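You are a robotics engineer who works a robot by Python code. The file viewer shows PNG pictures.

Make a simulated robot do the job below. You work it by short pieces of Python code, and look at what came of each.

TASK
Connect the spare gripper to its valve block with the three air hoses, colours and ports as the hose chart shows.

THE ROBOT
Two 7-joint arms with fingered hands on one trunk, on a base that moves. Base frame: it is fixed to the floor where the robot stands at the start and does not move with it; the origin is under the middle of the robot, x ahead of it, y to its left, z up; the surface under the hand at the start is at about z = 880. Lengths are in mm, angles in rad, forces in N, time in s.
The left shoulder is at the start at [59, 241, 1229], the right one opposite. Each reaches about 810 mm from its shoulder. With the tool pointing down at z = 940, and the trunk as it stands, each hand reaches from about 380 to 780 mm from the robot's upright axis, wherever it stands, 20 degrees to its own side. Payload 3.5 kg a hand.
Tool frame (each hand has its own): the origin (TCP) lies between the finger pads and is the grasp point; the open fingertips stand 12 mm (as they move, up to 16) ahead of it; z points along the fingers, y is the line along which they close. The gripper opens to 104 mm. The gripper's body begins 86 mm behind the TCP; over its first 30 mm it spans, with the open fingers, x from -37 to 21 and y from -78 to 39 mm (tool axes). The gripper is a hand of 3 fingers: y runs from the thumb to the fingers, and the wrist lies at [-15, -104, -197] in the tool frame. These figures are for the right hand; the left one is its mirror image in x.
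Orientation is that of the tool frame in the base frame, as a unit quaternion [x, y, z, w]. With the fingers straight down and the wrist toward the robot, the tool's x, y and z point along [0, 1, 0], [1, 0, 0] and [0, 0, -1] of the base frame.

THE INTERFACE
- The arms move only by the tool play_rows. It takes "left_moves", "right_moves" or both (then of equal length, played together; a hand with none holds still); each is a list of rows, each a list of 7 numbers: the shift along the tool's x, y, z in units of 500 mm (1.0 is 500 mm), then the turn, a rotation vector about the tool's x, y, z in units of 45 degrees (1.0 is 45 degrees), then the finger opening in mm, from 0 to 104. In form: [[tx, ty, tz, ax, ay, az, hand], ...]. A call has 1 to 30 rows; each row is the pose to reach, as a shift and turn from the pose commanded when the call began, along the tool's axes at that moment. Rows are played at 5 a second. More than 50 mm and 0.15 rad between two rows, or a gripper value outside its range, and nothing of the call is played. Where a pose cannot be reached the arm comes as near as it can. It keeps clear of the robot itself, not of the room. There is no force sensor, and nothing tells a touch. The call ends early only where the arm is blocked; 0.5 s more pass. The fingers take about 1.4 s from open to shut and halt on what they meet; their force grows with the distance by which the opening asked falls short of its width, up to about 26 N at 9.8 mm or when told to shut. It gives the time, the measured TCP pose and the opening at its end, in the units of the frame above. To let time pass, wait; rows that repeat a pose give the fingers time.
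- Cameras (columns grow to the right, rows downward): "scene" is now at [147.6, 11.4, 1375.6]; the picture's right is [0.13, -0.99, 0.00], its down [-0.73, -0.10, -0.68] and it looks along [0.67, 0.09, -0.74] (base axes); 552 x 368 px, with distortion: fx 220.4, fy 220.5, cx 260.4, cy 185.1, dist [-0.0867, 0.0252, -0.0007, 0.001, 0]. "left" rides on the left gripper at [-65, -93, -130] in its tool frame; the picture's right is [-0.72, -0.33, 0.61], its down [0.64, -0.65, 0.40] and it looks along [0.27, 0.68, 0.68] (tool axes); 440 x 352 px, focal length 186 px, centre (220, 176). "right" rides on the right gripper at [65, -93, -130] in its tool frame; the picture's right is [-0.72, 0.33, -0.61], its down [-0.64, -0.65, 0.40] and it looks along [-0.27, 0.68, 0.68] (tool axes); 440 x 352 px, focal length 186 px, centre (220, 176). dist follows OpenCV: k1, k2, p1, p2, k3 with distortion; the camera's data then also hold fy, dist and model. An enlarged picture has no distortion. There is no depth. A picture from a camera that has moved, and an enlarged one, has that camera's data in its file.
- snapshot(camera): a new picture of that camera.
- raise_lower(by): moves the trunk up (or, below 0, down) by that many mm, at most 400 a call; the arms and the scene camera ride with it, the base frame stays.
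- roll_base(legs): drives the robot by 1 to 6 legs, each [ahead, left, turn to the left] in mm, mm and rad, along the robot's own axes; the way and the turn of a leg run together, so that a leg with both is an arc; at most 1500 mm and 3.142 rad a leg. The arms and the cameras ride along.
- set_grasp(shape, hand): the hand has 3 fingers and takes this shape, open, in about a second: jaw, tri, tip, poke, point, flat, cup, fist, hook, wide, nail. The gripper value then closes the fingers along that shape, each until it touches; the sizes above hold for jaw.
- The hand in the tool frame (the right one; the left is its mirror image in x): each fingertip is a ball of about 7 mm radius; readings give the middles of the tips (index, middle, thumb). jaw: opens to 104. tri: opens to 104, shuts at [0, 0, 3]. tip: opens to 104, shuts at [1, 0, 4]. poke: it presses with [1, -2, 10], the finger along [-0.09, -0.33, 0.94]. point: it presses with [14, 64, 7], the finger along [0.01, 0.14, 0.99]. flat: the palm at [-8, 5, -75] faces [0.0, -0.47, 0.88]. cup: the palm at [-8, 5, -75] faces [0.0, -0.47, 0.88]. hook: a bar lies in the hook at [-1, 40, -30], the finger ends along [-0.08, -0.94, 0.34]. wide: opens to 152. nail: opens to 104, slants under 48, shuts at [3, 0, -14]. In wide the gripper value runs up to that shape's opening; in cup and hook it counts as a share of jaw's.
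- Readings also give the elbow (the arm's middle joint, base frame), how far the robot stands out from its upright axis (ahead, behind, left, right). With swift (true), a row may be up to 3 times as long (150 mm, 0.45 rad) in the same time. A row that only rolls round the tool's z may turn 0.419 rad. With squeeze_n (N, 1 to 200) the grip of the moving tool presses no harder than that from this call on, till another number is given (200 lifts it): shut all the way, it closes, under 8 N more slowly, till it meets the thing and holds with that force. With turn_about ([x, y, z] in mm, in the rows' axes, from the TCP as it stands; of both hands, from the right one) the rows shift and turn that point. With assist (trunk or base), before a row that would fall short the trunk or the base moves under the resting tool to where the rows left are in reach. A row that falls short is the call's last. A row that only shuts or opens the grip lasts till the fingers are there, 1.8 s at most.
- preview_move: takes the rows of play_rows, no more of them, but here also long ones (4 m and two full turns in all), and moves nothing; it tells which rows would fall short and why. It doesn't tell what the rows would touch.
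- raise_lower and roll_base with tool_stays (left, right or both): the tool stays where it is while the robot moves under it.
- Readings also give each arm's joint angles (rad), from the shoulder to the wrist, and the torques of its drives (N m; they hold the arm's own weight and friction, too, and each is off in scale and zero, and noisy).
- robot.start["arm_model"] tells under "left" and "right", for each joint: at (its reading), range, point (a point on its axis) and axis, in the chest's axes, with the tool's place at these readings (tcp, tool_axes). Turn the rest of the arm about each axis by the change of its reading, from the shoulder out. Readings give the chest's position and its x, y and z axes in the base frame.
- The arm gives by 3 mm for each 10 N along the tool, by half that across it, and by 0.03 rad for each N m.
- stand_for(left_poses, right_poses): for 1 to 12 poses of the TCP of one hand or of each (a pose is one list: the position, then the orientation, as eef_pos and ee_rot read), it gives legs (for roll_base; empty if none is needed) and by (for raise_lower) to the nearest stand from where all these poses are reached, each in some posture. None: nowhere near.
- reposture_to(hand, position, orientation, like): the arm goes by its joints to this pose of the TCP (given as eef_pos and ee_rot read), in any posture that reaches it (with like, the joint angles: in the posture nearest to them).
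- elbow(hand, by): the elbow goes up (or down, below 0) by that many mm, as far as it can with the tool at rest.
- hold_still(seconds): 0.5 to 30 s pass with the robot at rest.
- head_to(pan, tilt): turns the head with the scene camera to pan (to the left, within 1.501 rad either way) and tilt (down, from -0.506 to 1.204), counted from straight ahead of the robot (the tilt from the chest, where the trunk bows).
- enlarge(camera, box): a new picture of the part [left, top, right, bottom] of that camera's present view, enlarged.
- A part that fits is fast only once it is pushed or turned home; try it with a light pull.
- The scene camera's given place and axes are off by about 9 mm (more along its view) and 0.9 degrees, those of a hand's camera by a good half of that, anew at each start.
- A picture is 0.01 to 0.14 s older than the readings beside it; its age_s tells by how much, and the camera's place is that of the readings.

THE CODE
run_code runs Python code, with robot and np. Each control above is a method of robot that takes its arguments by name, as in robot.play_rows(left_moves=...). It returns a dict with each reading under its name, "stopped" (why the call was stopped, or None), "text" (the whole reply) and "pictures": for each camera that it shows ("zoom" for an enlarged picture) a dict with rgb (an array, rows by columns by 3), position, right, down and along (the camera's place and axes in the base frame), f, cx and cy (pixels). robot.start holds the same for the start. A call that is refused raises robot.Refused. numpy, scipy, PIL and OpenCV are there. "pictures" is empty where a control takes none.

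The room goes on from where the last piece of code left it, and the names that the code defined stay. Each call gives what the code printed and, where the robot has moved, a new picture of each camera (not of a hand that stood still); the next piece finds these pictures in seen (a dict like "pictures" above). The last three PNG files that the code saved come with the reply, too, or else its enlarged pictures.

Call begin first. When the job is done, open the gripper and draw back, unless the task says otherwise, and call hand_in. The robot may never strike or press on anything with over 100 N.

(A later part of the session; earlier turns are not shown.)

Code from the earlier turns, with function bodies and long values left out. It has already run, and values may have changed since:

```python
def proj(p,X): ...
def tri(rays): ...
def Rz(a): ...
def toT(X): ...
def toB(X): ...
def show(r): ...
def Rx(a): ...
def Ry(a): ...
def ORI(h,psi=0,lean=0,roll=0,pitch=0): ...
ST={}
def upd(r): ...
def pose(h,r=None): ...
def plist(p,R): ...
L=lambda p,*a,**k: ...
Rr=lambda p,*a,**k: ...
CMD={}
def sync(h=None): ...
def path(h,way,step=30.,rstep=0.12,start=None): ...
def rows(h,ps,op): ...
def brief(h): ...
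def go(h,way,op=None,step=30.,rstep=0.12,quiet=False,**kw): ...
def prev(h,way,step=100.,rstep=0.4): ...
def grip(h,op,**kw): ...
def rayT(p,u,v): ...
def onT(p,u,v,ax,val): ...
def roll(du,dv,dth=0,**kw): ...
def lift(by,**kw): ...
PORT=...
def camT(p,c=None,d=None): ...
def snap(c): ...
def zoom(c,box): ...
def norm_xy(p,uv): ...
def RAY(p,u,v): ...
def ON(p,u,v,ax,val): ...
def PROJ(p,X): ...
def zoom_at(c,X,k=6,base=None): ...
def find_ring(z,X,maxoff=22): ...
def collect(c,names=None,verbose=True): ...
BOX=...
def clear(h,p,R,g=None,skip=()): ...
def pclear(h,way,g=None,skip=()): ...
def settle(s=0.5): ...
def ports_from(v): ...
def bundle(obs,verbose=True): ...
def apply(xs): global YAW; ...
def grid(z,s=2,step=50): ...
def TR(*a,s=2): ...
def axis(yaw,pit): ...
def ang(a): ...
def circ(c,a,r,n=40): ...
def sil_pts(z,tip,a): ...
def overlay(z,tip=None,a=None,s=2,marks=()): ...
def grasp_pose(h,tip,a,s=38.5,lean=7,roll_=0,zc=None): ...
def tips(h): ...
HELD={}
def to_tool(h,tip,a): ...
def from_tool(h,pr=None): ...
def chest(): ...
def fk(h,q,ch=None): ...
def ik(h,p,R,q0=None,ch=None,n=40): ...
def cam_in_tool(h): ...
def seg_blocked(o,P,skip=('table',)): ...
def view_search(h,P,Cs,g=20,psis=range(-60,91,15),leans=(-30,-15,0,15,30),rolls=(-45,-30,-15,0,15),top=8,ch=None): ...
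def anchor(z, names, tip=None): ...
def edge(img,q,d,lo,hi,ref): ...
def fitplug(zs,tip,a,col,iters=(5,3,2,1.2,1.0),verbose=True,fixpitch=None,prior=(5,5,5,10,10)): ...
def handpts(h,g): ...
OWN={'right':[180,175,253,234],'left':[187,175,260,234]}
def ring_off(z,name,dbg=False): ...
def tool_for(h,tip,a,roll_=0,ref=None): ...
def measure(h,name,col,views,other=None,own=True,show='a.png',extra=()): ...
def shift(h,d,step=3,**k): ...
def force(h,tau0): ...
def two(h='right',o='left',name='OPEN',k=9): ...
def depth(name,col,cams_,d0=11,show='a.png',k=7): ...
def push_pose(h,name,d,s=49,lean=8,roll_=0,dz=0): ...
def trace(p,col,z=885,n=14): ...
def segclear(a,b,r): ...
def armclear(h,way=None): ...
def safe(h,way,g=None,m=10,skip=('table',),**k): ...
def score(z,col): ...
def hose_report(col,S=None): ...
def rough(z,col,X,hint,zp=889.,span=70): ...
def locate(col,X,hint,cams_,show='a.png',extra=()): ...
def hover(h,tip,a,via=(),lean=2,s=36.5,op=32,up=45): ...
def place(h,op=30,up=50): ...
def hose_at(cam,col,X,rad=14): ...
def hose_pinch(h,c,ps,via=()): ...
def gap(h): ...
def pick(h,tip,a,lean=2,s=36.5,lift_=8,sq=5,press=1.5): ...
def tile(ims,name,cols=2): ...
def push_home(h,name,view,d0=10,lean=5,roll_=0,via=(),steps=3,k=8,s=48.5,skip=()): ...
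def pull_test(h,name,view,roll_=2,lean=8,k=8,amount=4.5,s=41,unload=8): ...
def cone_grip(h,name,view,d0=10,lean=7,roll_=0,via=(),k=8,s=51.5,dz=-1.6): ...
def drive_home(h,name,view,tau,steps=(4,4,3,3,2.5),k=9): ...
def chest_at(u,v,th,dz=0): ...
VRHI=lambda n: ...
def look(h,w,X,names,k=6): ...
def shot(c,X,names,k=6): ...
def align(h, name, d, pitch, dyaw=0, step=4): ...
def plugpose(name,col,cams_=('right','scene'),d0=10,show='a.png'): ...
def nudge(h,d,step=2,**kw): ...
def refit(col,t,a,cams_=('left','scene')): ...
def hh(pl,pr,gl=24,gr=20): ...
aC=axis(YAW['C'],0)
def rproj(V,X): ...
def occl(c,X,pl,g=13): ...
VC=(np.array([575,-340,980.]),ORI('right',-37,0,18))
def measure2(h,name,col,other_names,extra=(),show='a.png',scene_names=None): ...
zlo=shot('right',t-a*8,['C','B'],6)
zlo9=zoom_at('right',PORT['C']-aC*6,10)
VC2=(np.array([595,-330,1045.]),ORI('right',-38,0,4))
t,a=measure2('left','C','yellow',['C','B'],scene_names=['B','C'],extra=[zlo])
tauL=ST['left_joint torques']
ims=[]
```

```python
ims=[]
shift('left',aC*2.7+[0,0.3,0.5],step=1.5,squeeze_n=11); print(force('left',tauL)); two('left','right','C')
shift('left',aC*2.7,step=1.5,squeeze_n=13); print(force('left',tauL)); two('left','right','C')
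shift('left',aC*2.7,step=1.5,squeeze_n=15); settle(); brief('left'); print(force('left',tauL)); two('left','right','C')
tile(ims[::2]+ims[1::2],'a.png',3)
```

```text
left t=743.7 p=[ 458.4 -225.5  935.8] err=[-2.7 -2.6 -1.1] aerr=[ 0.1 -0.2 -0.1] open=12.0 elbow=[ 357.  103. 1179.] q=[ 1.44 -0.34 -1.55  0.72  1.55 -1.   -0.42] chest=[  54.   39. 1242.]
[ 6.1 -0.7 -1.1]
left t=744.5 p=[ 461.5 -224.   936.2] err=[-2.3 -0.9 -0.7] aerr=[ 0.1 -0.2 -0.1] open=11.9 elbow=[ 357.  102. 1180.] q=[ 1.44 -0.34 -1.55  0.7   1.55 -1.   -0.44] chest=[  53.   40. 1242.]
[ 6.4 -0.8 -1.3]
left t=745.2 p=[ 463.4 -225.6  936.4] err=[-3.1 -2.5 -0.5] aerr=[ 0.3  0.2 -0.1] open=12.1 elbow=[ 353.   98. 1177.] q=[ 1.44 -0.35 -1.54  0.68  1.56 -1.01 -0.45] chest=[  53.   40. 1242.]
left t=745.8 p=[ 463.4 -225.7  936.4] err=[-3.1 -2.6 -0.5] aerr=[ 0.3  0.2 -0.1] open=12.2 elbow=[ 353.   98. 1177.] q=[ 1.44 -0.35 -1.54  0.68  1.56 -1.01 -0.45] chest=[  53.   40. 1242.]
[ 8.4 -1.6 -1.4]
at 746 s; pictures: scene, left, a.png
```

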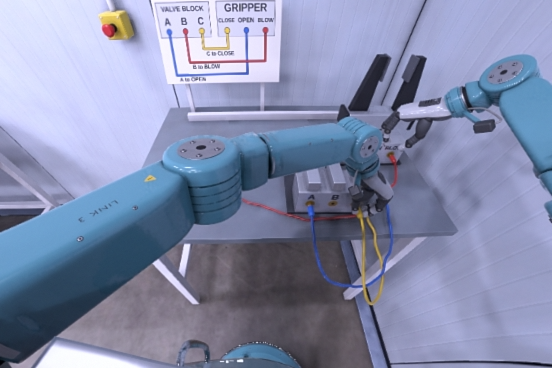

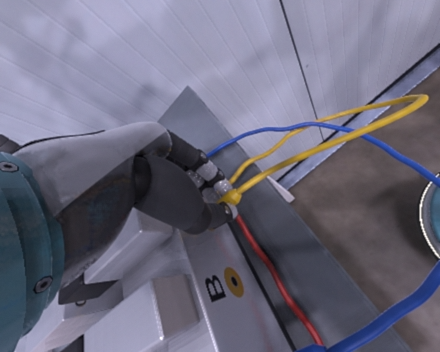

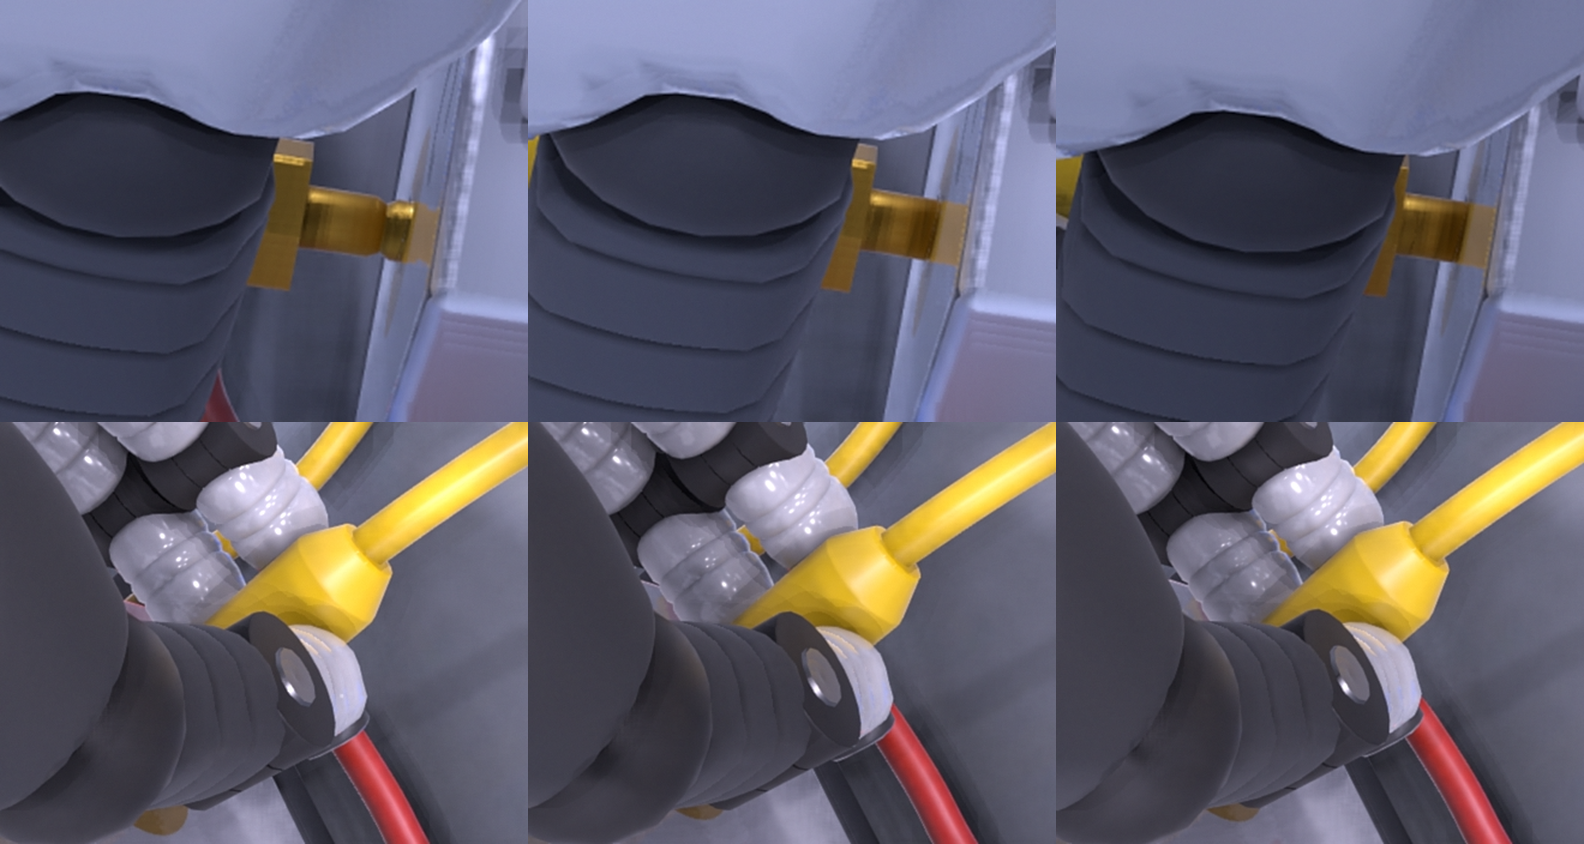

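```python
ims=[]
shift('left',aC*2.5+[0,0,-0.3],step=1.5,squeeze_n=15); settle(); print(force('left',tauL)); two('left','right','C')
shift('left',-aC*5+[0,0,-0.3],step=2,squeeze_n=6); settle(); print(force('left',tauL)); two('left','right','C')
grip('left',18); grip('left',24); settle(); two('left','right','C')
tile(ims[::2]+ims[1::2],'a.png',3)
```

```text
left t=746.5 p=[ 463.9 -225.8  936.2] err=[-5.1 -2.6 -0.4] aerr=[ 0.3  0.2 -0.1] open=12.2 elbow=[ 353.   96. 1177.] q=[ 1.44 -0.36 -1.54  0.66  1.56 -1.01 -0.47] chest=[  53.   40. 1242.]
[11.  -1.5 -1.9]
left t=748.1 p=[ 463.  -224.1  936.7] err=[-1.  -1.   0.4] aerr=[ 0.2 -0.3 -0.1] open=11.0 elbow=[ 357.   99. 1182.] q=[ 1.44 -0.34 -1.54  0.7   1.54 -1.   -0.44] chest=[  54.   40. 1242.]
[ 5.3 -1.2 -2. ]
left t=749.8 p=[ 465.6 -224.7  935.5] err=[ 1.7 -1.6 -0.8] aerr=[ 0.2 -0.3  0.4] open=18.2 elbow=[ 357.   99. 1182.] q=[ 1.44 -0.34 -1.54  0.69  1.54 -1.   -0.44] chest=[  53.   40. 1243.]
left t=750.4 p=[ 465.4 -224.8  935.4] err=[ 1.4 -1.8 -0.9] aerr=[ 0.2 -0.4  0. ] open=24.3 elbow=[ 357.   99. 1182.] q=[ 1.44 -0.34 -1.54  0.7   1.54 -1.   -0.44] chest=[  53.   40. 1243.]
at 751 s; pictures: scene, left, a.png
```

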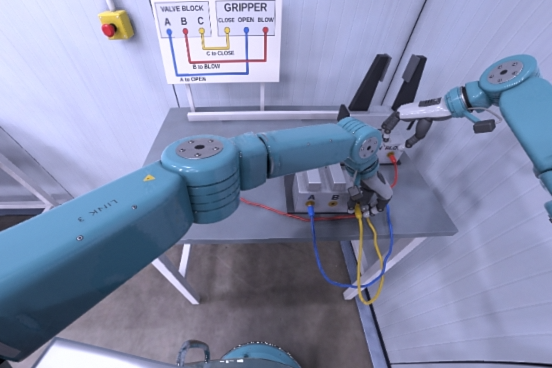

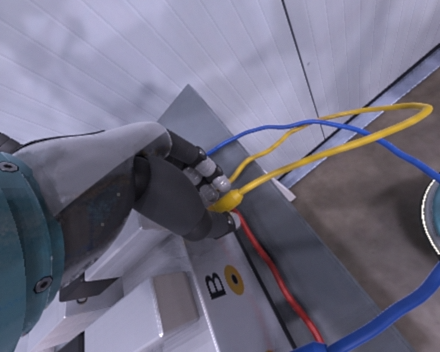

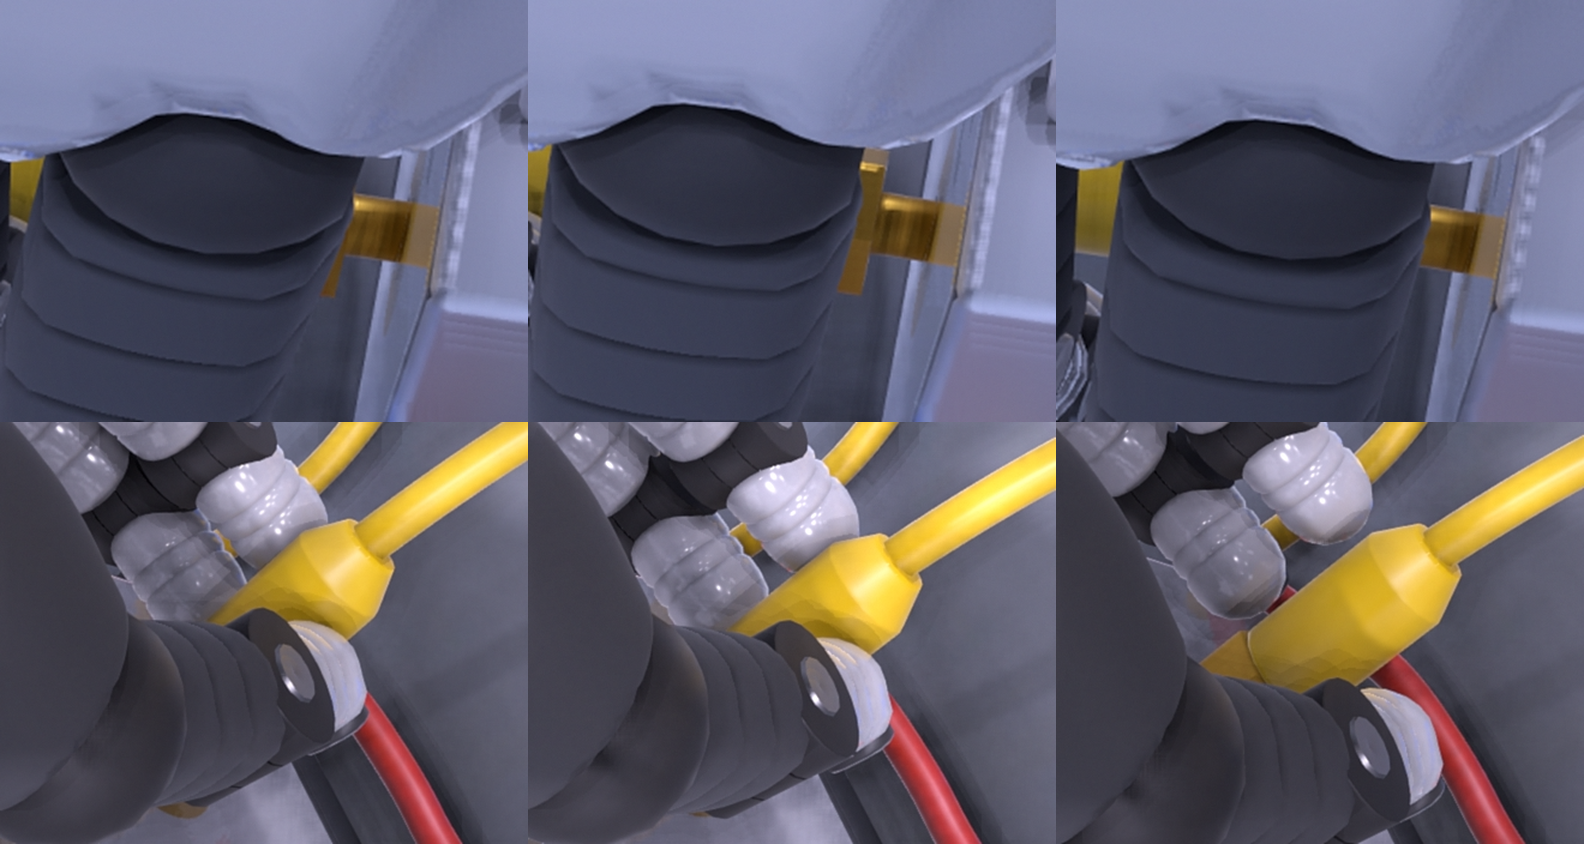

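```python
p,R=CMD['left']
go('left',[(p-aC*6+[0,0,3],None),(p-aC*10+[0,0,18],None),(p-aC*28+[0,0,52],None)],step=8,quiet=True); settle(); brief('left')
BOX['plugC']=([443,-234,922],[489,-215,940])
print(clear('left',*pose('left'),104,('table',)),hh(pose('left'),VC,104))
look('right',[VC],PORT['C'],['B'])
t,a=plugpose('C','yellow',('right','scene'),d0=9.5)
upd(robot.set_grasp(shape='tip',hand='left')); grip('left',24); settle(); sync('left')
for r_ in (2,8):
    pp,Rp=push_pose('left','C',9.8,51.5,7,r_,-0.5); prev('left',[(pp-Rp[:,2]*32,Rp),(pp,Rp),(pp+aC*18,Rp)])
```

```text
left t=753.4 p=[ 435.  -222.9  987.6] err=[-0.9 -0.7 -0.7] aerr=[ 0.3 -0.4  0.1] open=24.8 elbow=[ 375.  120. 1213.] q=[ 1.56 -0.26 -1.56  0.98  1.54 -1.04 -0.21] chest=[  53.   40. 1242.]
(40.2, 'valve', 1) 108.0
right anchor None
right no anchor
scene anchor B [-0.44  0.47]
   right off [ 0.3 -1. ] {'boot': (24, 0.1, 0.17), 'hex': (6, -0.37, 0.21), 'nose': (4, 0.03, 0.09)}
   scene off [0. 0.] {'boot': (24, -0.18, 0.27), 'cone': (2, -0.06, 0.02), 'tip': (3, 0.02, 0.0)}
tip [ 496.14 -225.12  931.39] yaw,pitch [-2.47  1.82] sd [0.32 0.29 0.34 0.34 0.33]
depth 7.13 yaw err -0.80 pitch 1.82
left t=757.8 p=[ 436.9 -223.7  987.7] err=[ 0.9 -1.5 -0.6] aerr=[ 0.3 -0.4  0.1] open=24.2 elbow=[ 374.  120. 1206.] q=[ 1.56 -0.26 -1.56  0.97  1.55 -1.04 -0.22] chest=[  53.   40. 1243.]
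preview left 3 : every row is in reach
left fingertips at the last pose, as now bent (base frame): [[511.0, -114.0, 929.0], [510.0, -94.0, 981.0], [503.0, -77.0, 931.0]]
preview left 3 : every row is in reach
left fingertips at the last pose, as now bent (base frame): [[511.0, -114.0, 927.0], [511.0, -100.0, 981.0], [503.0, -77.0, 933.0]]
at 758 s; pictures: scene, right, left, a.png
```

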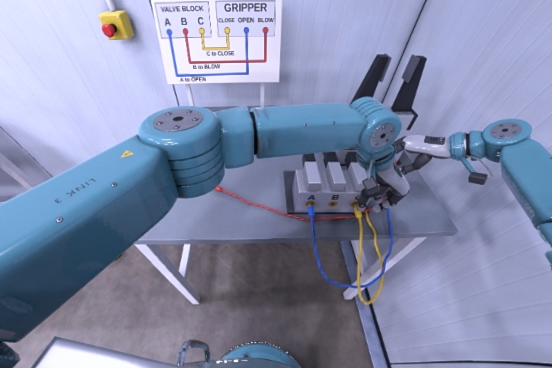

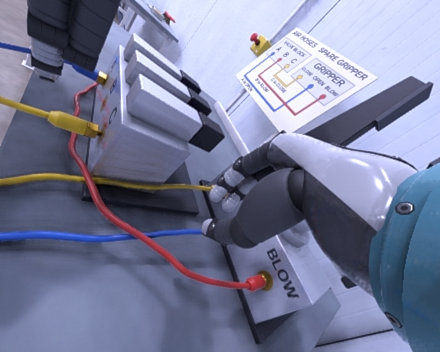

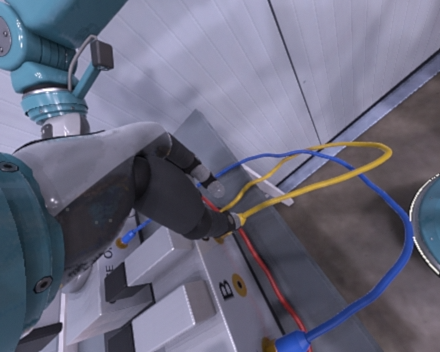

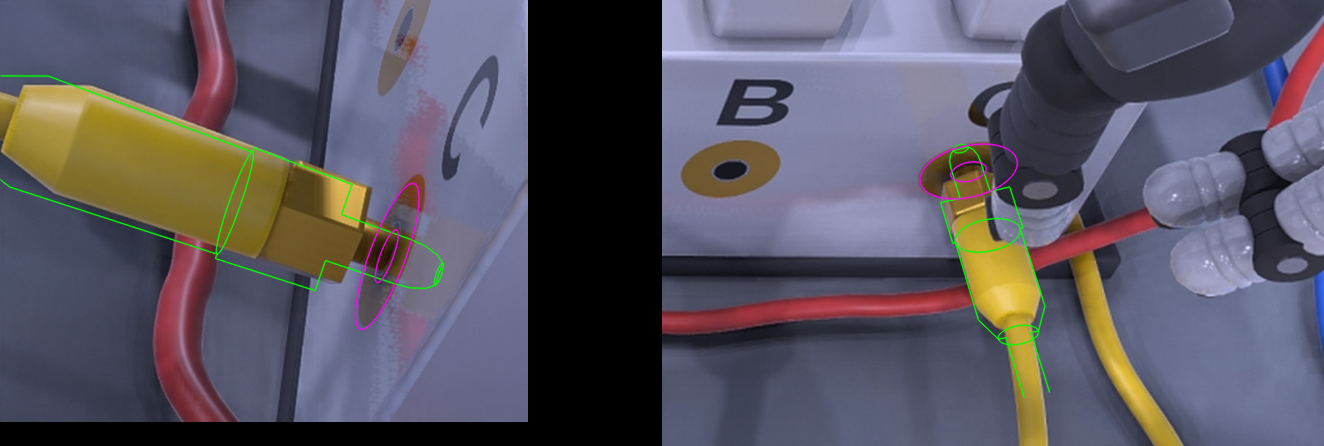

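```python
tau=cone_grip('left','C','right',d0=10.3,lean=7,roll_=4,k=5,dz=-0.8)
```

```text
(14.6, 'valve', 4) ((104, 'solB'), np.float64(0.1))
left t=761.6 p=[ 446.5 -225.2  935.2] err=[-1.2 -1.   1.6] aerr=[-0.4  0.2 -0.1] open=22.6 elbow=[ 379.  138. 1171.] q=[ 1.44 -0.2  -1.61  1.05  1.37 -0.87 -0.2 ] chest=[  54.   39. 1242.]
closed [0.1 0.4 0. ] [[-1.3, 9.3, 3.8], [9.0, -3.4, -53.5], [0.0, -13.0, 1.2]]
at 763 s; pictures: scene, left, a.png
```

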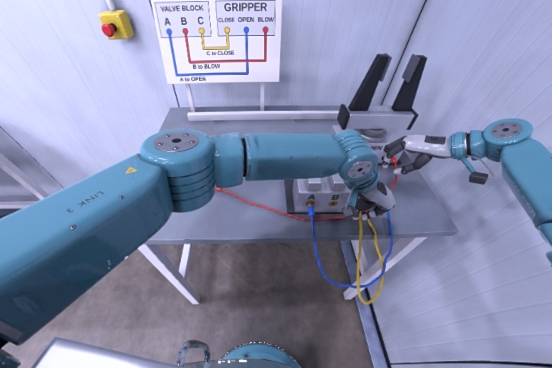

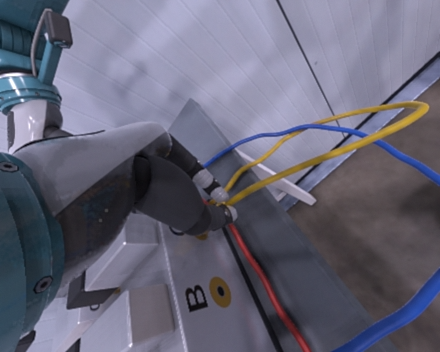

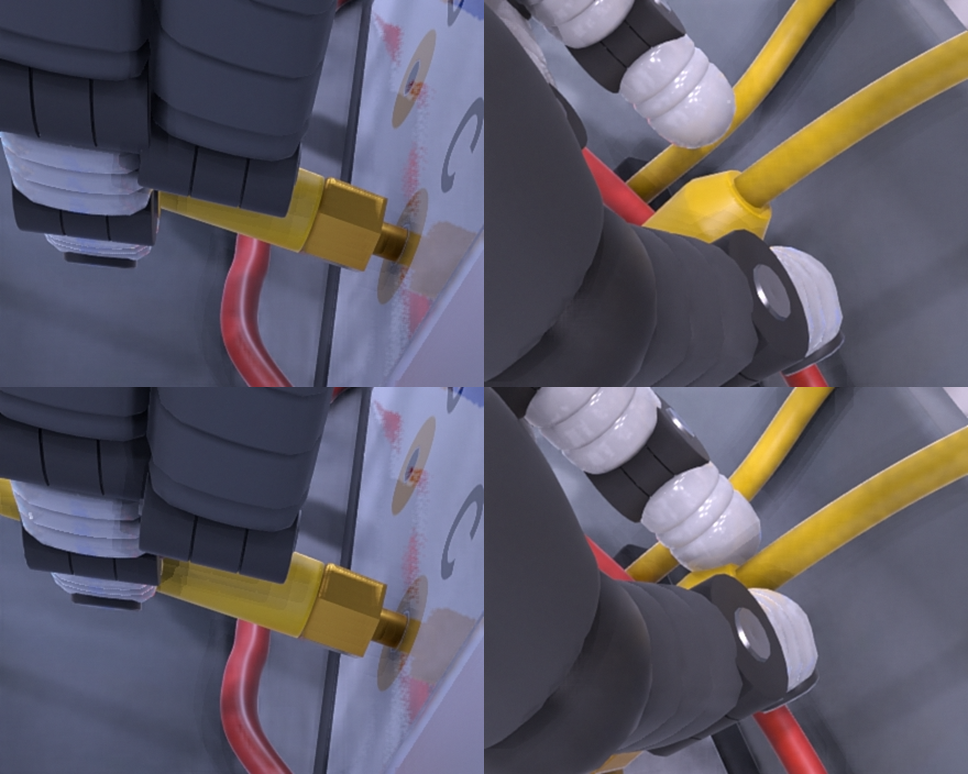

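```python
def drive2(h,name,view,tau,steps=(4,4,3,2.5),k=6,side=(0,0.3,0.2),fmax=25):
    an=axis(YAW[name],0); A=[];B=[]; last=0
    for i,d in enumerate(steps):
        p1=pose(h)[0]; nudge(h,an*d+np.array(side),step=2,squeeze_n=22); F=force(h,tau); print('F',F)
        A.append(overlay(zoom_at(view,PORT[name]-an*18,k),s=1.1)); B.append(overlay(zoom(h,OWN[h]),s=1.1))
        if F[0]>fmax or (i>=2 and F[0]<last-0.5): break
        last=F[0]
    tile(A[-3:]+B[-3:],'a.png',len(A[-3:])); return (CMD[h][0]-pose(h)[0])@an
print(drive2('left','C','right',tau))
```

```text
left t=764.6 p=[ 447.9 -223.6  935.4] err=[-3.8  0.4  1.6] aerr=[-0.3  0.6 -0.1] open=4.6 elbow=[ 376.  136. 1173.] q=[ 1.44 -0.2  -1.61  1.04  1.38 -0.87 -0.22] chest=[  53.   39. 1242.]
F [ 7.6 -1.5 -1.6]
left t=765.6 p=[ 448.4 -226.   936.2] err=[-7.3 -2.1  2.2] aerr=[-0.4  0.7 -0.2] open=4.2 elbow=[ 377.  134. 1172.] q=[ 1.44 -0.21 -1.6   1.02  1.39 -0.88 -0.24] chest=[  52.   39. 1242.]
F [15.4 -7.5 -6.3]
left t=766.4 p=[ 450.  -226.   935.7] err=[-8.8 -2.3  1.5] aerr=[-0.4  0.8 -0.3] open=4.2 elbow=[ 377.  134. 1172.] q=[ 1.44 -0.21 -1.6   1.01  1.4  -0.88 -0.25] chest=[  51.   39. 1242.]
F [19.  -7.1 -6.1]
left t=766.9 p=[ 449.6 -226.7  935. ] err=[-11.6  -3.3   0.6] aerr=[-0.4  1.  -0.4] open=4.2 elbow=[ 374.  133. 1173.] q=[ 1.44 -0.22 -1.59  1.    1.4  -0.88 -0.26] chest=[  52.   41. 1242.]
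F [21.3 -7.9 -7.4]
11.477246444564946
at 767 s; pictures: scene, left, a.png
```

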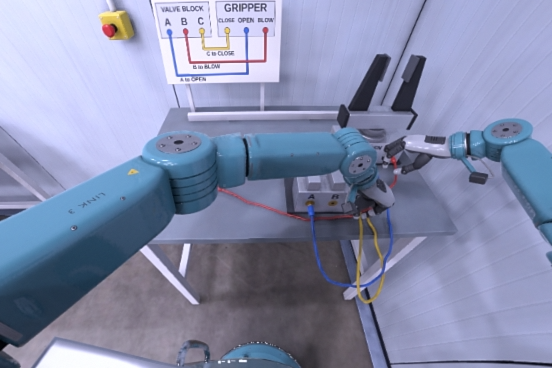

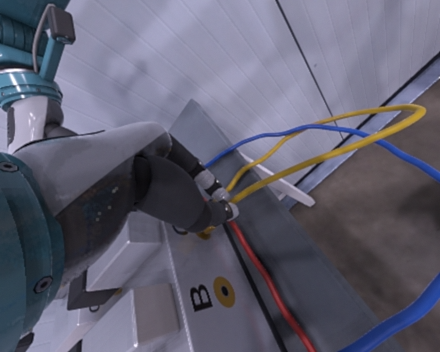

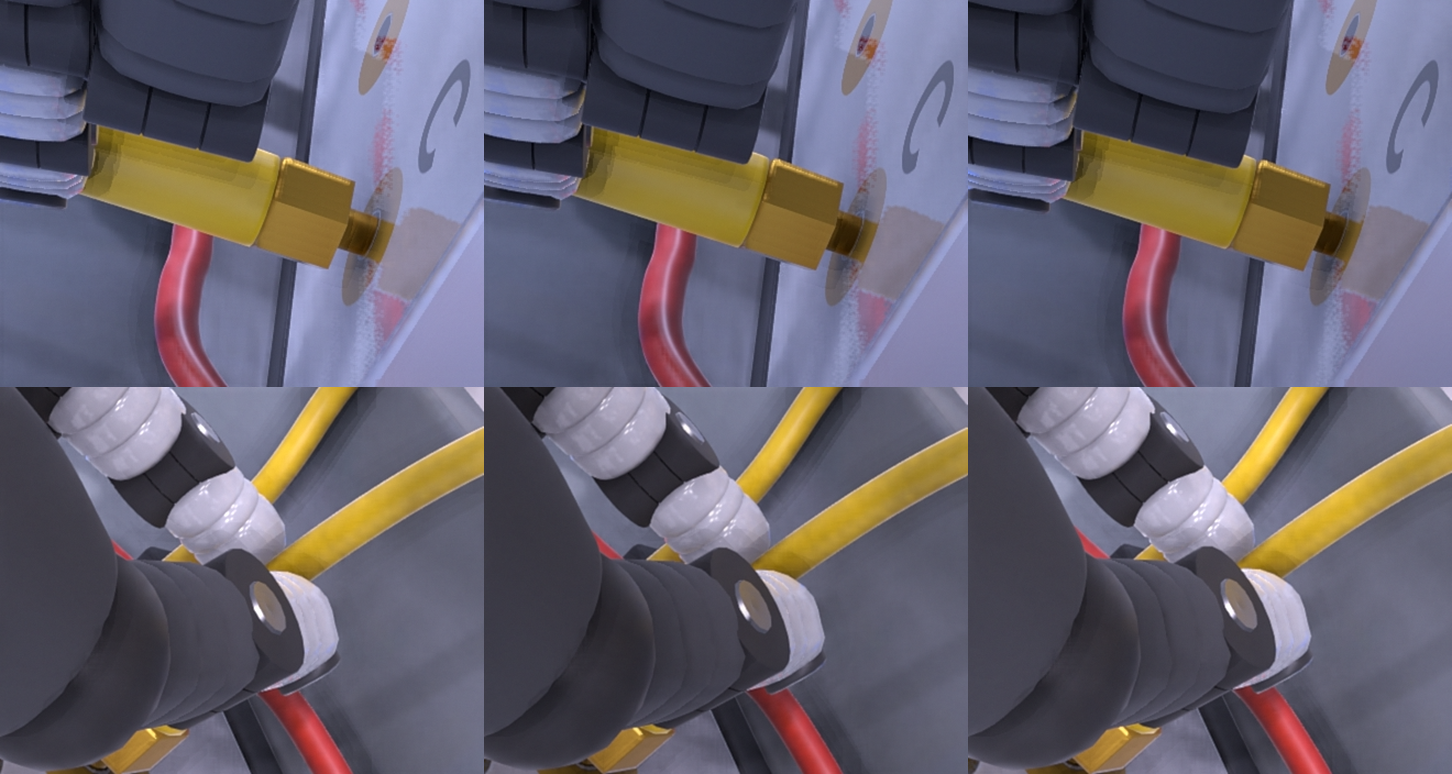

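```python
def wiggle(h,name,tau,moves,fmax=30,k=6,sq=24):
    an=axis(YAW[name],0); A=[]; F0=force(h,tau)[0]; p0=pose(h)[0]
    for d in moves:
        nudge(h,d,squeeze_n=sq); F=force(h,tau); print(F); A.append(overlay(zoom_at('right',PORT[name]-an*18,k),s=1.1))
        if (pose(h)[0]-p0)@an>3.0 and F[0]<F0-1.5 or F[0]>fmax: break
        F0=max(F0,F[0])
    tile(A[-3:],'a.png',3)
wiggle('left','C',tau,[np.array([0,1.0,1.0]),np.array([1.0,-1.0,0.5]),aC*2])
```

```text
left t=767.5 p=[ 453.2 -224.7  936.9] err=[-8.1 -2.3  1.5] aerr=[-0.4  0.8 -0.4] open=3.4 elbow=[ 374.  134. 1174.] q=[ 1.44 -0.21 -1.59  1.    1.4  -0.88 -0.27] chest=[  52.   39. 1241.]
[15.7 -3.5 -4.6]
at 768 s; pictures: scene, a.png
```

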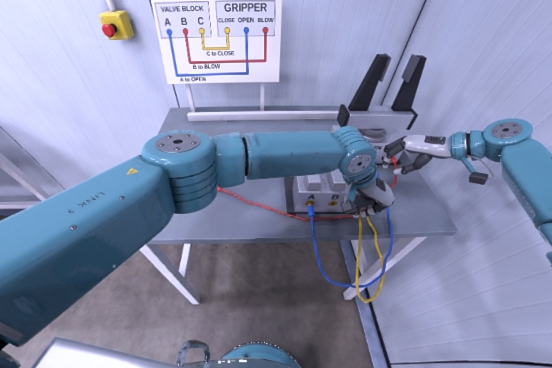

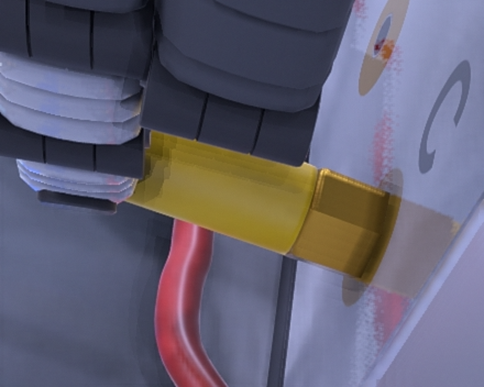

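```python
BOX['plugC']=([449,-234,922],[489,-215,940])
pull_test('left','C','right',roll_=4,lean=8,k=6,unload=7.5)
```

```text
(8.8, 'valve', 4)
left t=773.1 p=[ 462.3 -225.3  932.4] err=[ 0.5 -0.7 -1.2] aerr=[ 0.  -0.2  0.1] open=8.6 elbow=[ 373.  132. 1170.] q=[ 1.44 -0.22 -1.6   0.98  1.37 -0.87 -0.26] chest=[  54.   38. 1243.]
left t=774.5 p=[ 460.9 -223.9  932. ] err=[ 3.6  0.6 -1.6] aerr=[-0.  -0.4  0.3] open=8.5 elbow=[ 378.  135. 1173.] q=[ 1.44 -0.21 -1.61  1.    1.36 -0.87 -0.24] chest=[  54.   40. 1242.]
pull F [-7.4  3.7  1.5]
at 779 s; pictures: scene, left, c.png
```

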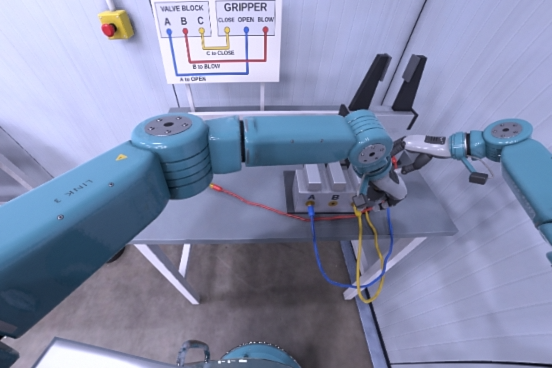

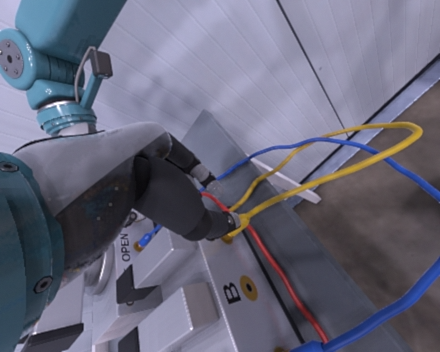

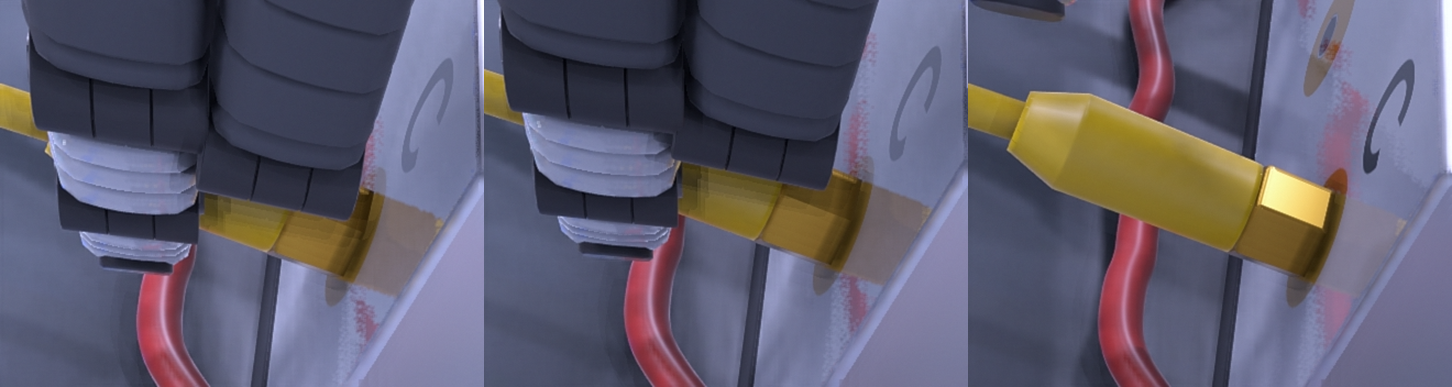

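```python
p,R=CMD['left']
safe('left',[(p+[-12,5,35],None),(np.array([430,-100,1020.]),ORI('left',0,0,4)),(np.array([445,-10,1020.]),ORI('left',15,0,0))],step=25,quiet=True); settle(); brief('left')
tr,ar=locate('red',[578,135,889.4],60,['scene','left'])
print(tr,ang(ar))
```

```text
clear hand (32.0, 'valve', 1) arm ((174, 'solA'), np.float64(0.0))
left t=781.8 p=[ 445.1  -11.  1019.7] err=[ 0.1 -1.  -0.3] aerr=[ 0.3  0.  -0.2] open=26.7 elbow=[ 399.  372. 1210.] q=[ 1.56  0.6  -1.51  1.98  1.31 -0.99  0.29] chest=[  54.   39. 1241.]
   scene off [ 0. -0.] {'boot': (11, -0.01, 0.16)}
tip [624.6  179.28 889.  ] yaw,pitch [23.17  0.  ] sd [7.38 3.26 0.5  1.07 0.1 ]
[624.599 179.283 889.001] (np.float64(23.172885300963795), np.float64(2.1690701074649937e-05))
at 782 s; pictures: scene, left, a.png
```

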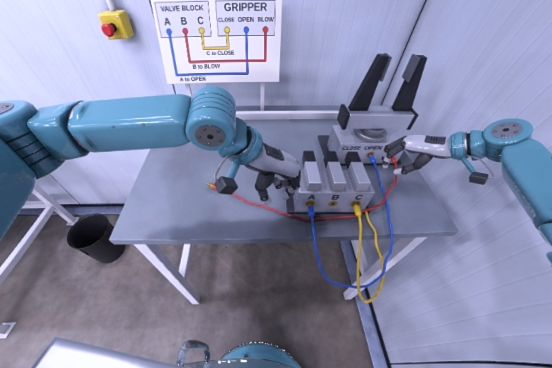

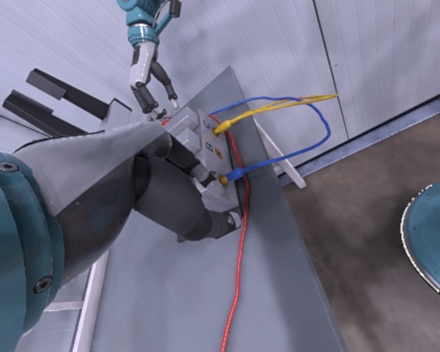

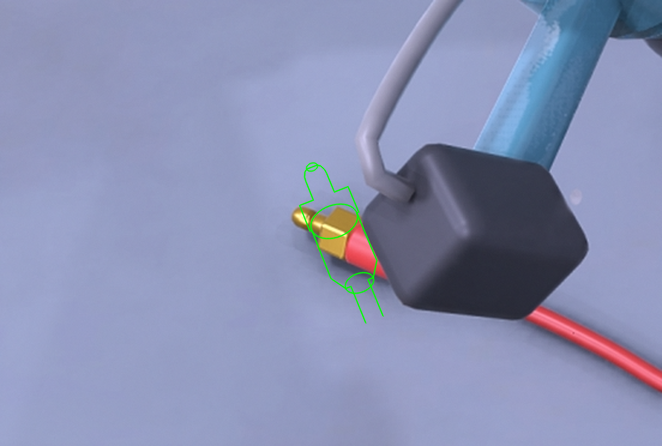

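```python
tr=np.array([603,186,889.4]); ar=axis(60,0)
pg,Rg=grasp_pose('left',tr,ar,s=36,lean=2,roll_=-2.5); prev('left',[(pg+[0,0,80],Rg),(pg,Rg)])
pg,Rg=hover('left',tr,ar,via=[(np.array([500,80,1010.]),ORI('left',40,0,0))],s=36,up=80)
tr,ar=locate('red',tr-ar*27,60,['scene','left']); print(tr,ang(ar))
```

```text
preview left 4 : every row is in reach
left fingertips at the last pose, as now bent (base frame): [[545.0, 296.0, 890.0], [522.0, 309.0, 940.0], [506.0, 306.0, 889.0]]
clear hand (58.4, 'valve', 1) arm ((236, 'table'), np.float64(0.0))
   scene off [-0.8  0.6] {'boot': (26, 0.18, 0.1), 'cone': (3, -0.1, 0.02), 'hex': (7, 0.08, 0.05), 'nose': (5, 0.09, 0.02), 'junc': (6, -0.03, 0.11)}
   left off [ 0.8 -0.2] {'boot': (26, 0.06, 0.06), 'cone': (3, 0.04, 0.02), 'hex': (6, -0.26, 0.03), 'nose': (7, -0.02, 0.02), 'tip': (3, 0.03, 0.0)}
tip [606.09 183.1  888.56] yaw,pitch [60.83  0.01] sd [0.7  0.58 0.47 0.16 0.1 ]
[606.094 183.097 888.563] (np.float64(60.82567919660577), np.float64(0.01400946767756514))
at 788 s; pictures: scene, left, a.png
```

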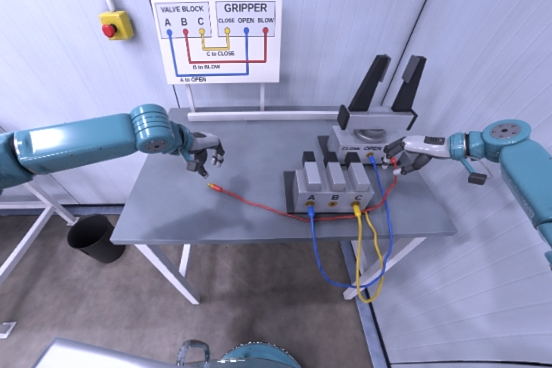

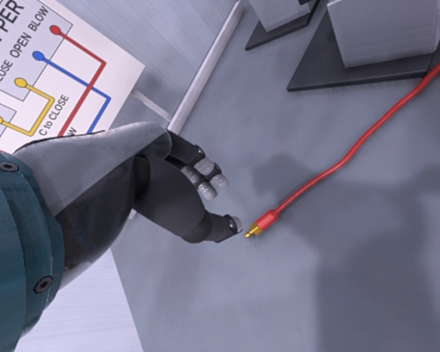

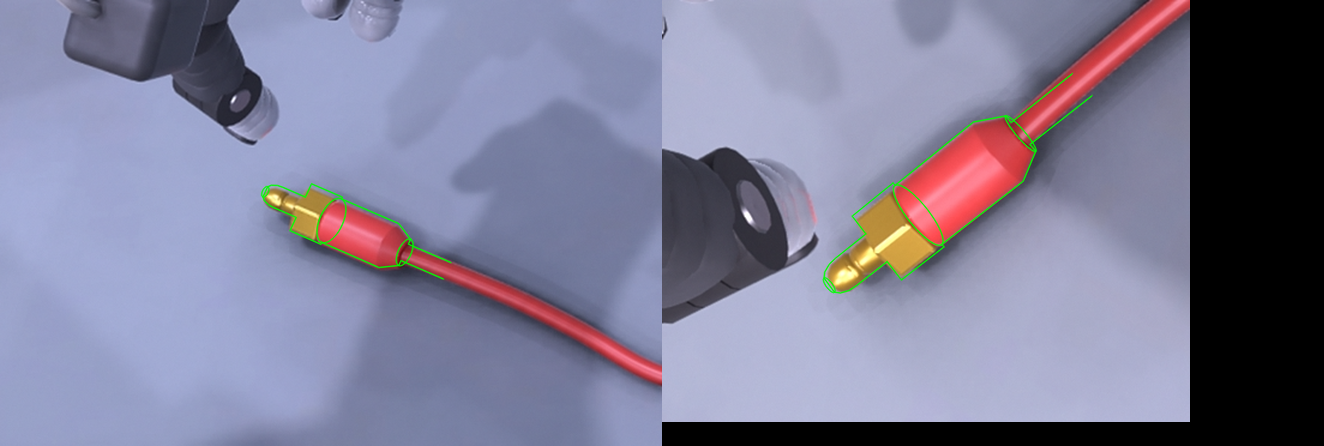

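```python
im=pick('left',tr,ar,s=36.5,press=2.4,sq=8)
t,a=from_tool('left')
zs=[z for z in (zoom_at(c,t-a*27,5 if c!='scene' else 8) for c in ('left','scene')) if z]
tile([im[0],im[1]]+[overlay(z,t,a,1.0) for z in zs],'a.png',2)
```

```text
left t=792.2 p=[588.8 151.4 892.7] err=[0.7 0.2 2.4] aerr=[0.4 0.2 0.2] open=20.1 elbow=[ 353.  442. 1156.] q=[ 1.28  0.85 -1.56  1.76  0.73 -0.85  0.85] chest=[  53.   39. 1242.]
[[600.0, 135.7, 889.2], [608.1, 151.1, 890.3], [576.1, 159.3, 890.3]]
gap 26.7 9.0
left t=796.1 p=[588.5 151.1 901.3] err=[ 0.4 -0.1  0.6] aerr=[0.3 0.3 0.1] open=8.9 elbow=[ 353.  441. 1160.] q=[ 1.3   0.86 -1.55  1.78  0.74 -0.87  0.85] chest=[  53.   39. 1242.]
gap 24.7 held (array([36.596,  0.   ,  4.553]), array([0.999, 0.001, 0.036]))
at 796 s; pictures: scene, left, a.png
```

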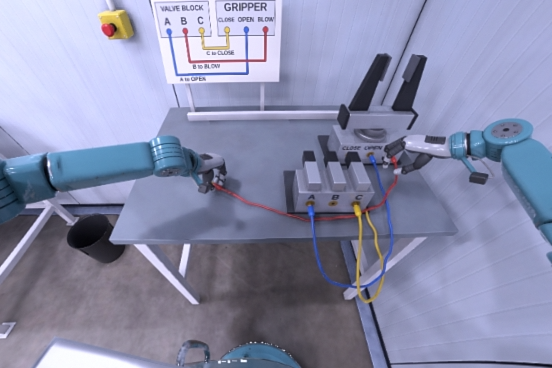

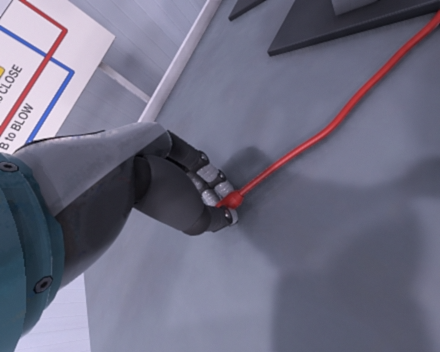

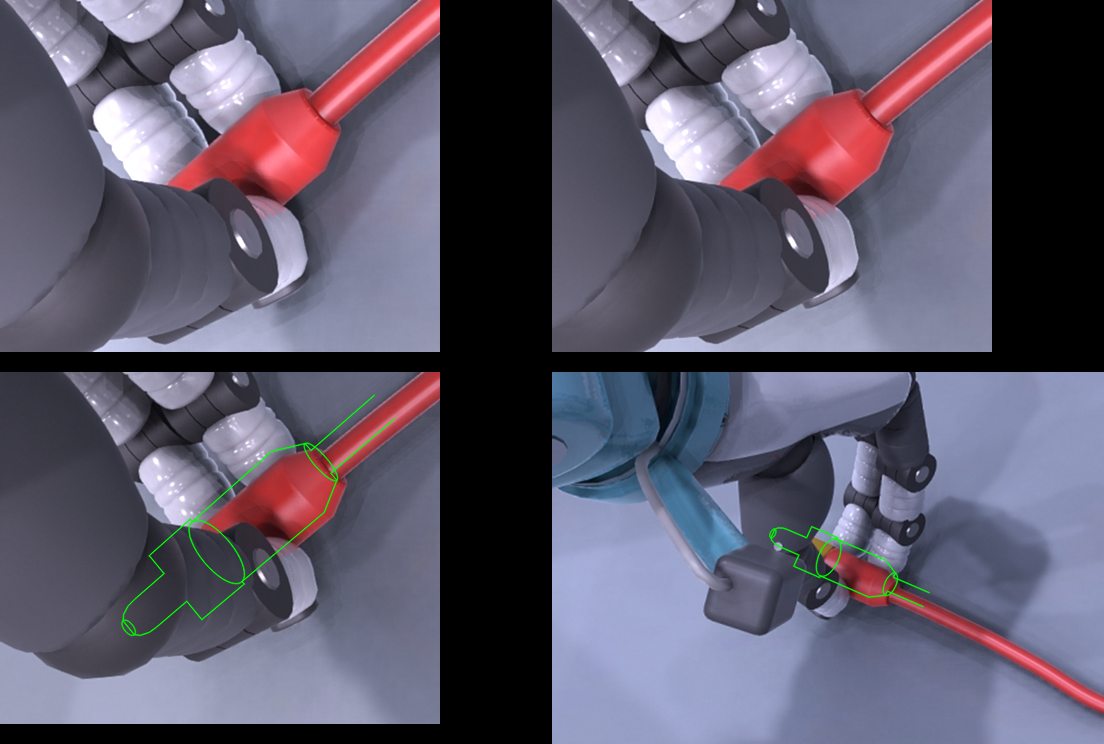

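```python
t,a=from_tool('left')
zs=[z for z in (zoom_at(c,t-a*27,5 if c!='scene' else 8) for c in ('left','scene')) if z]
t,a=fitplug(zs,t,a,'red',prior=(3,3,3,6,6),iters=(5,4,3,2,1.2,1.0)); HELD['left']=to_tool('left',t,a); print(HELD['left'], HELD['left'][0]-HELD['left'][1]*36.5)
tile([overlay(z,t,a,1.2) for z in zs],'a.png',2)
T=[]
for i in range(4):
    upd(robot.hold_still(seconds=0.5)); T.append(ST['left_fingertips'])
print(np.mean(T,0).round(1), ST['left_opening'])
```

```text
left off [-0.5 -0.7] {'boot': (20, -0.01, 0.06), 'cone': (2, 0.02, 0.02), 'junc': (1, 0.0, 0.0)}
   scene off [-0.3  1. ] {'boot': (20, 0.19, 0.15), 'cone': (3, 0.02, 0.1), 'junc': (1, 0.01, 0.0)}
tip [604.91 182.45 895.81] yaw,pitch [63.69  4.77] sd [1.45 0.64 1.75 1.96 2.71]
(array([35.124, -1.062,  6.766]), array([ 0.998, -0.045, -0.048])) [-1.297  0.595  8.505]
[[ -9.1  11.1   4. ]
 [  9.   11.    3.9]
 [ -0.5 -15.5   2.4]] 8.6
at 798 s; pictures: scene, a.png
```

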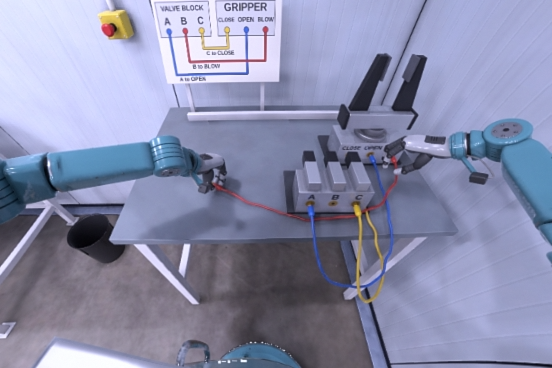

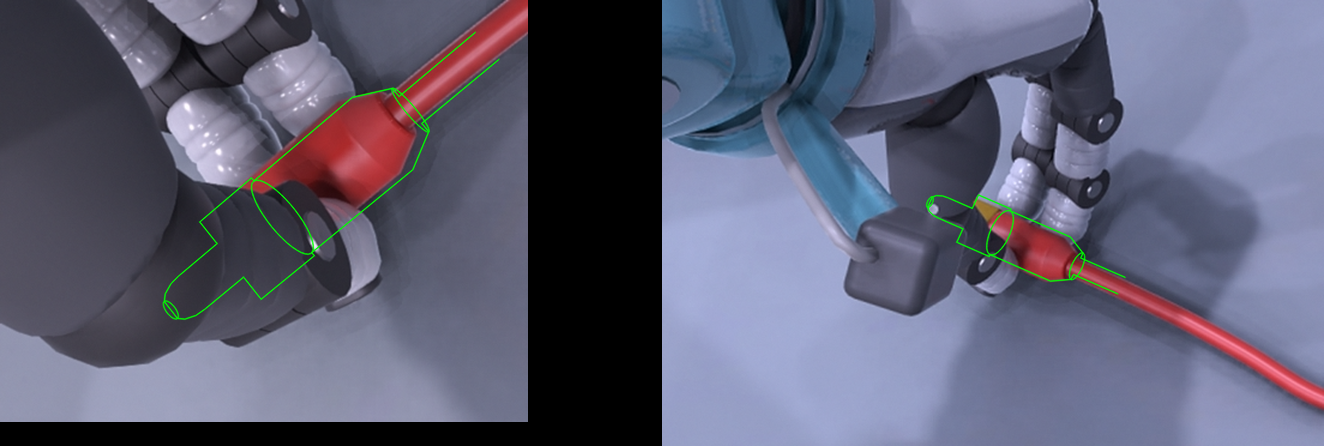

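```python
shift('left',[0,0,-10.4],step=3); settle(); grip('left',21); settle()
shift('left',[0,0,-2.0],step=2); settle(); brief('left'); print(tips('left').round(1).tolist())
A=[zoom('left',OWN['left'])['rgb']]
grip('left',0,squeeze_n=8); settle(1.0); print(gap('left'),ST['left_fingertips']); A.append(zoom('left',OWN['left'])['rgb'])
HELD['left']=(np.array([36.5,0,3.0]),np.array([0.999,0,0.036]))
shift('left',[0,0,12],step=3); settle(); print(gap('left'),ST['left_fingertips'])
t,a=from_tool('left')
zs=[z for z in (zoom_at(c,t-a*27,5 if c!='scene' else 8) for c in ('left','scene')) if z]
t,a=fitplug(zs,t,a,'red',prior=(3,3,3,6,6),iters=(5,4,3,2,1.2,1.0)); H_=to_tool('left',t,a); print(H_, H_[0]-H_[1]*36.5)
tile(A+[overlay(z,t,a,1.0) for z in zs],'a.png',2)
```

```text
left t=799.1 p=[587.6 152.  892.7] err=[-0.6  0.8  2.4] aerr=[0.3 0.3 0.1] open=8.6 elbow=[ 352.  440. 1158.] q=[ 1.28  0.85 -1.56  1.76  0.73 -0.85  0.85] chest=[  53.   39. 1242.]
left t=800.9 p=[589.2 150.6 891. ] err=[ 1.  -0.6  0.7] aerr=[0.3 0.3 0.1] open=21.6 elbow=[ 349.  440. 1156.] q=[ 1.28  0.85 -1.56  1.76  0.73 -0.85  0.85] chest=[  53.   39. 1242.]
left t=801.8 p=[589.3 150.5 891.4] err=[ 1.2 -0.7  3.1] aerr=[0.2 0.2 0.1] open=20.6 elbow=[ 349.  440. 1156.] q=[ 1.28  0.85 -1.55  1.76  0.72 -0.85  0.85] chest=[  53.   39. 1242.]
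left t=802.3 p=[588.3 151.9 892.7] err=[0.1 0.7 4.4] aerr=[0.3 0.3 0.1] open=19.5 elbow=[ 349.  440. 1156.] q=[ 1.28  0.85 -1.55  1.76  0.73 -0.85  0.85] chest=[  52.   40. 1242.]
[[599.3, 136.2, 889.5], [607.2, 150.8, 889.7], [571.6, 160.5, 888.6]]
left t=803.5 p=[586.5 150.5 892.1] err=[-1.6 -0.7  3.8] aerr=[0.2 0.5 0.1] open=7.1 elbow=[ 349.  440. 1156.] q=[ 1.28  0.85 -1.56  1.76  0.73 -0.85  0.85] chest=[  52.   40. 1242.]
25.8 [[-8.8, 10.0, 4.1], [8.8, 11.3, 3.5], [1.2, -15.2, 3.9]]
left t=805.8 p=[587.6 150.7 900.3] err=[-0.5 -0.5  0. ] aerr=[ 0.3  0.3 -0.1] open=6.6 elbow=[ 354.  445. 1160.] q=[ 1.29  0.86 -1.55  1.78  0.74 -0.87  0.84] chest=[  54.   39. 1242.]
25.8 [[-8.8, 10.0, 4.1], [8.8, 11.3, 3.5], [1.2, -15.2, 3.9]]
   left off [-0. -0.] {'boot': (18, 0.01, 0.05), 'cone': (3, -0.04, 0.06)}
   scene off [-0.2  0.2] {'boot': (18, 0.19, 0.14), 'cone': (3, 0.0, 0.02), 'junc': (2, -0.02, 0.14)}
tip [605.63 185.28 895.84] yaw,pitch [62.82  5.61] sd [1.49 0.83 1.73 1.89 2.66]
(array([38.808, -1.464,  5.765]), array([ 0.998, -0.033, -0.062])) [ 2.397 -0.275  8.019]
at 806 s; pictures: scene, a.png
```

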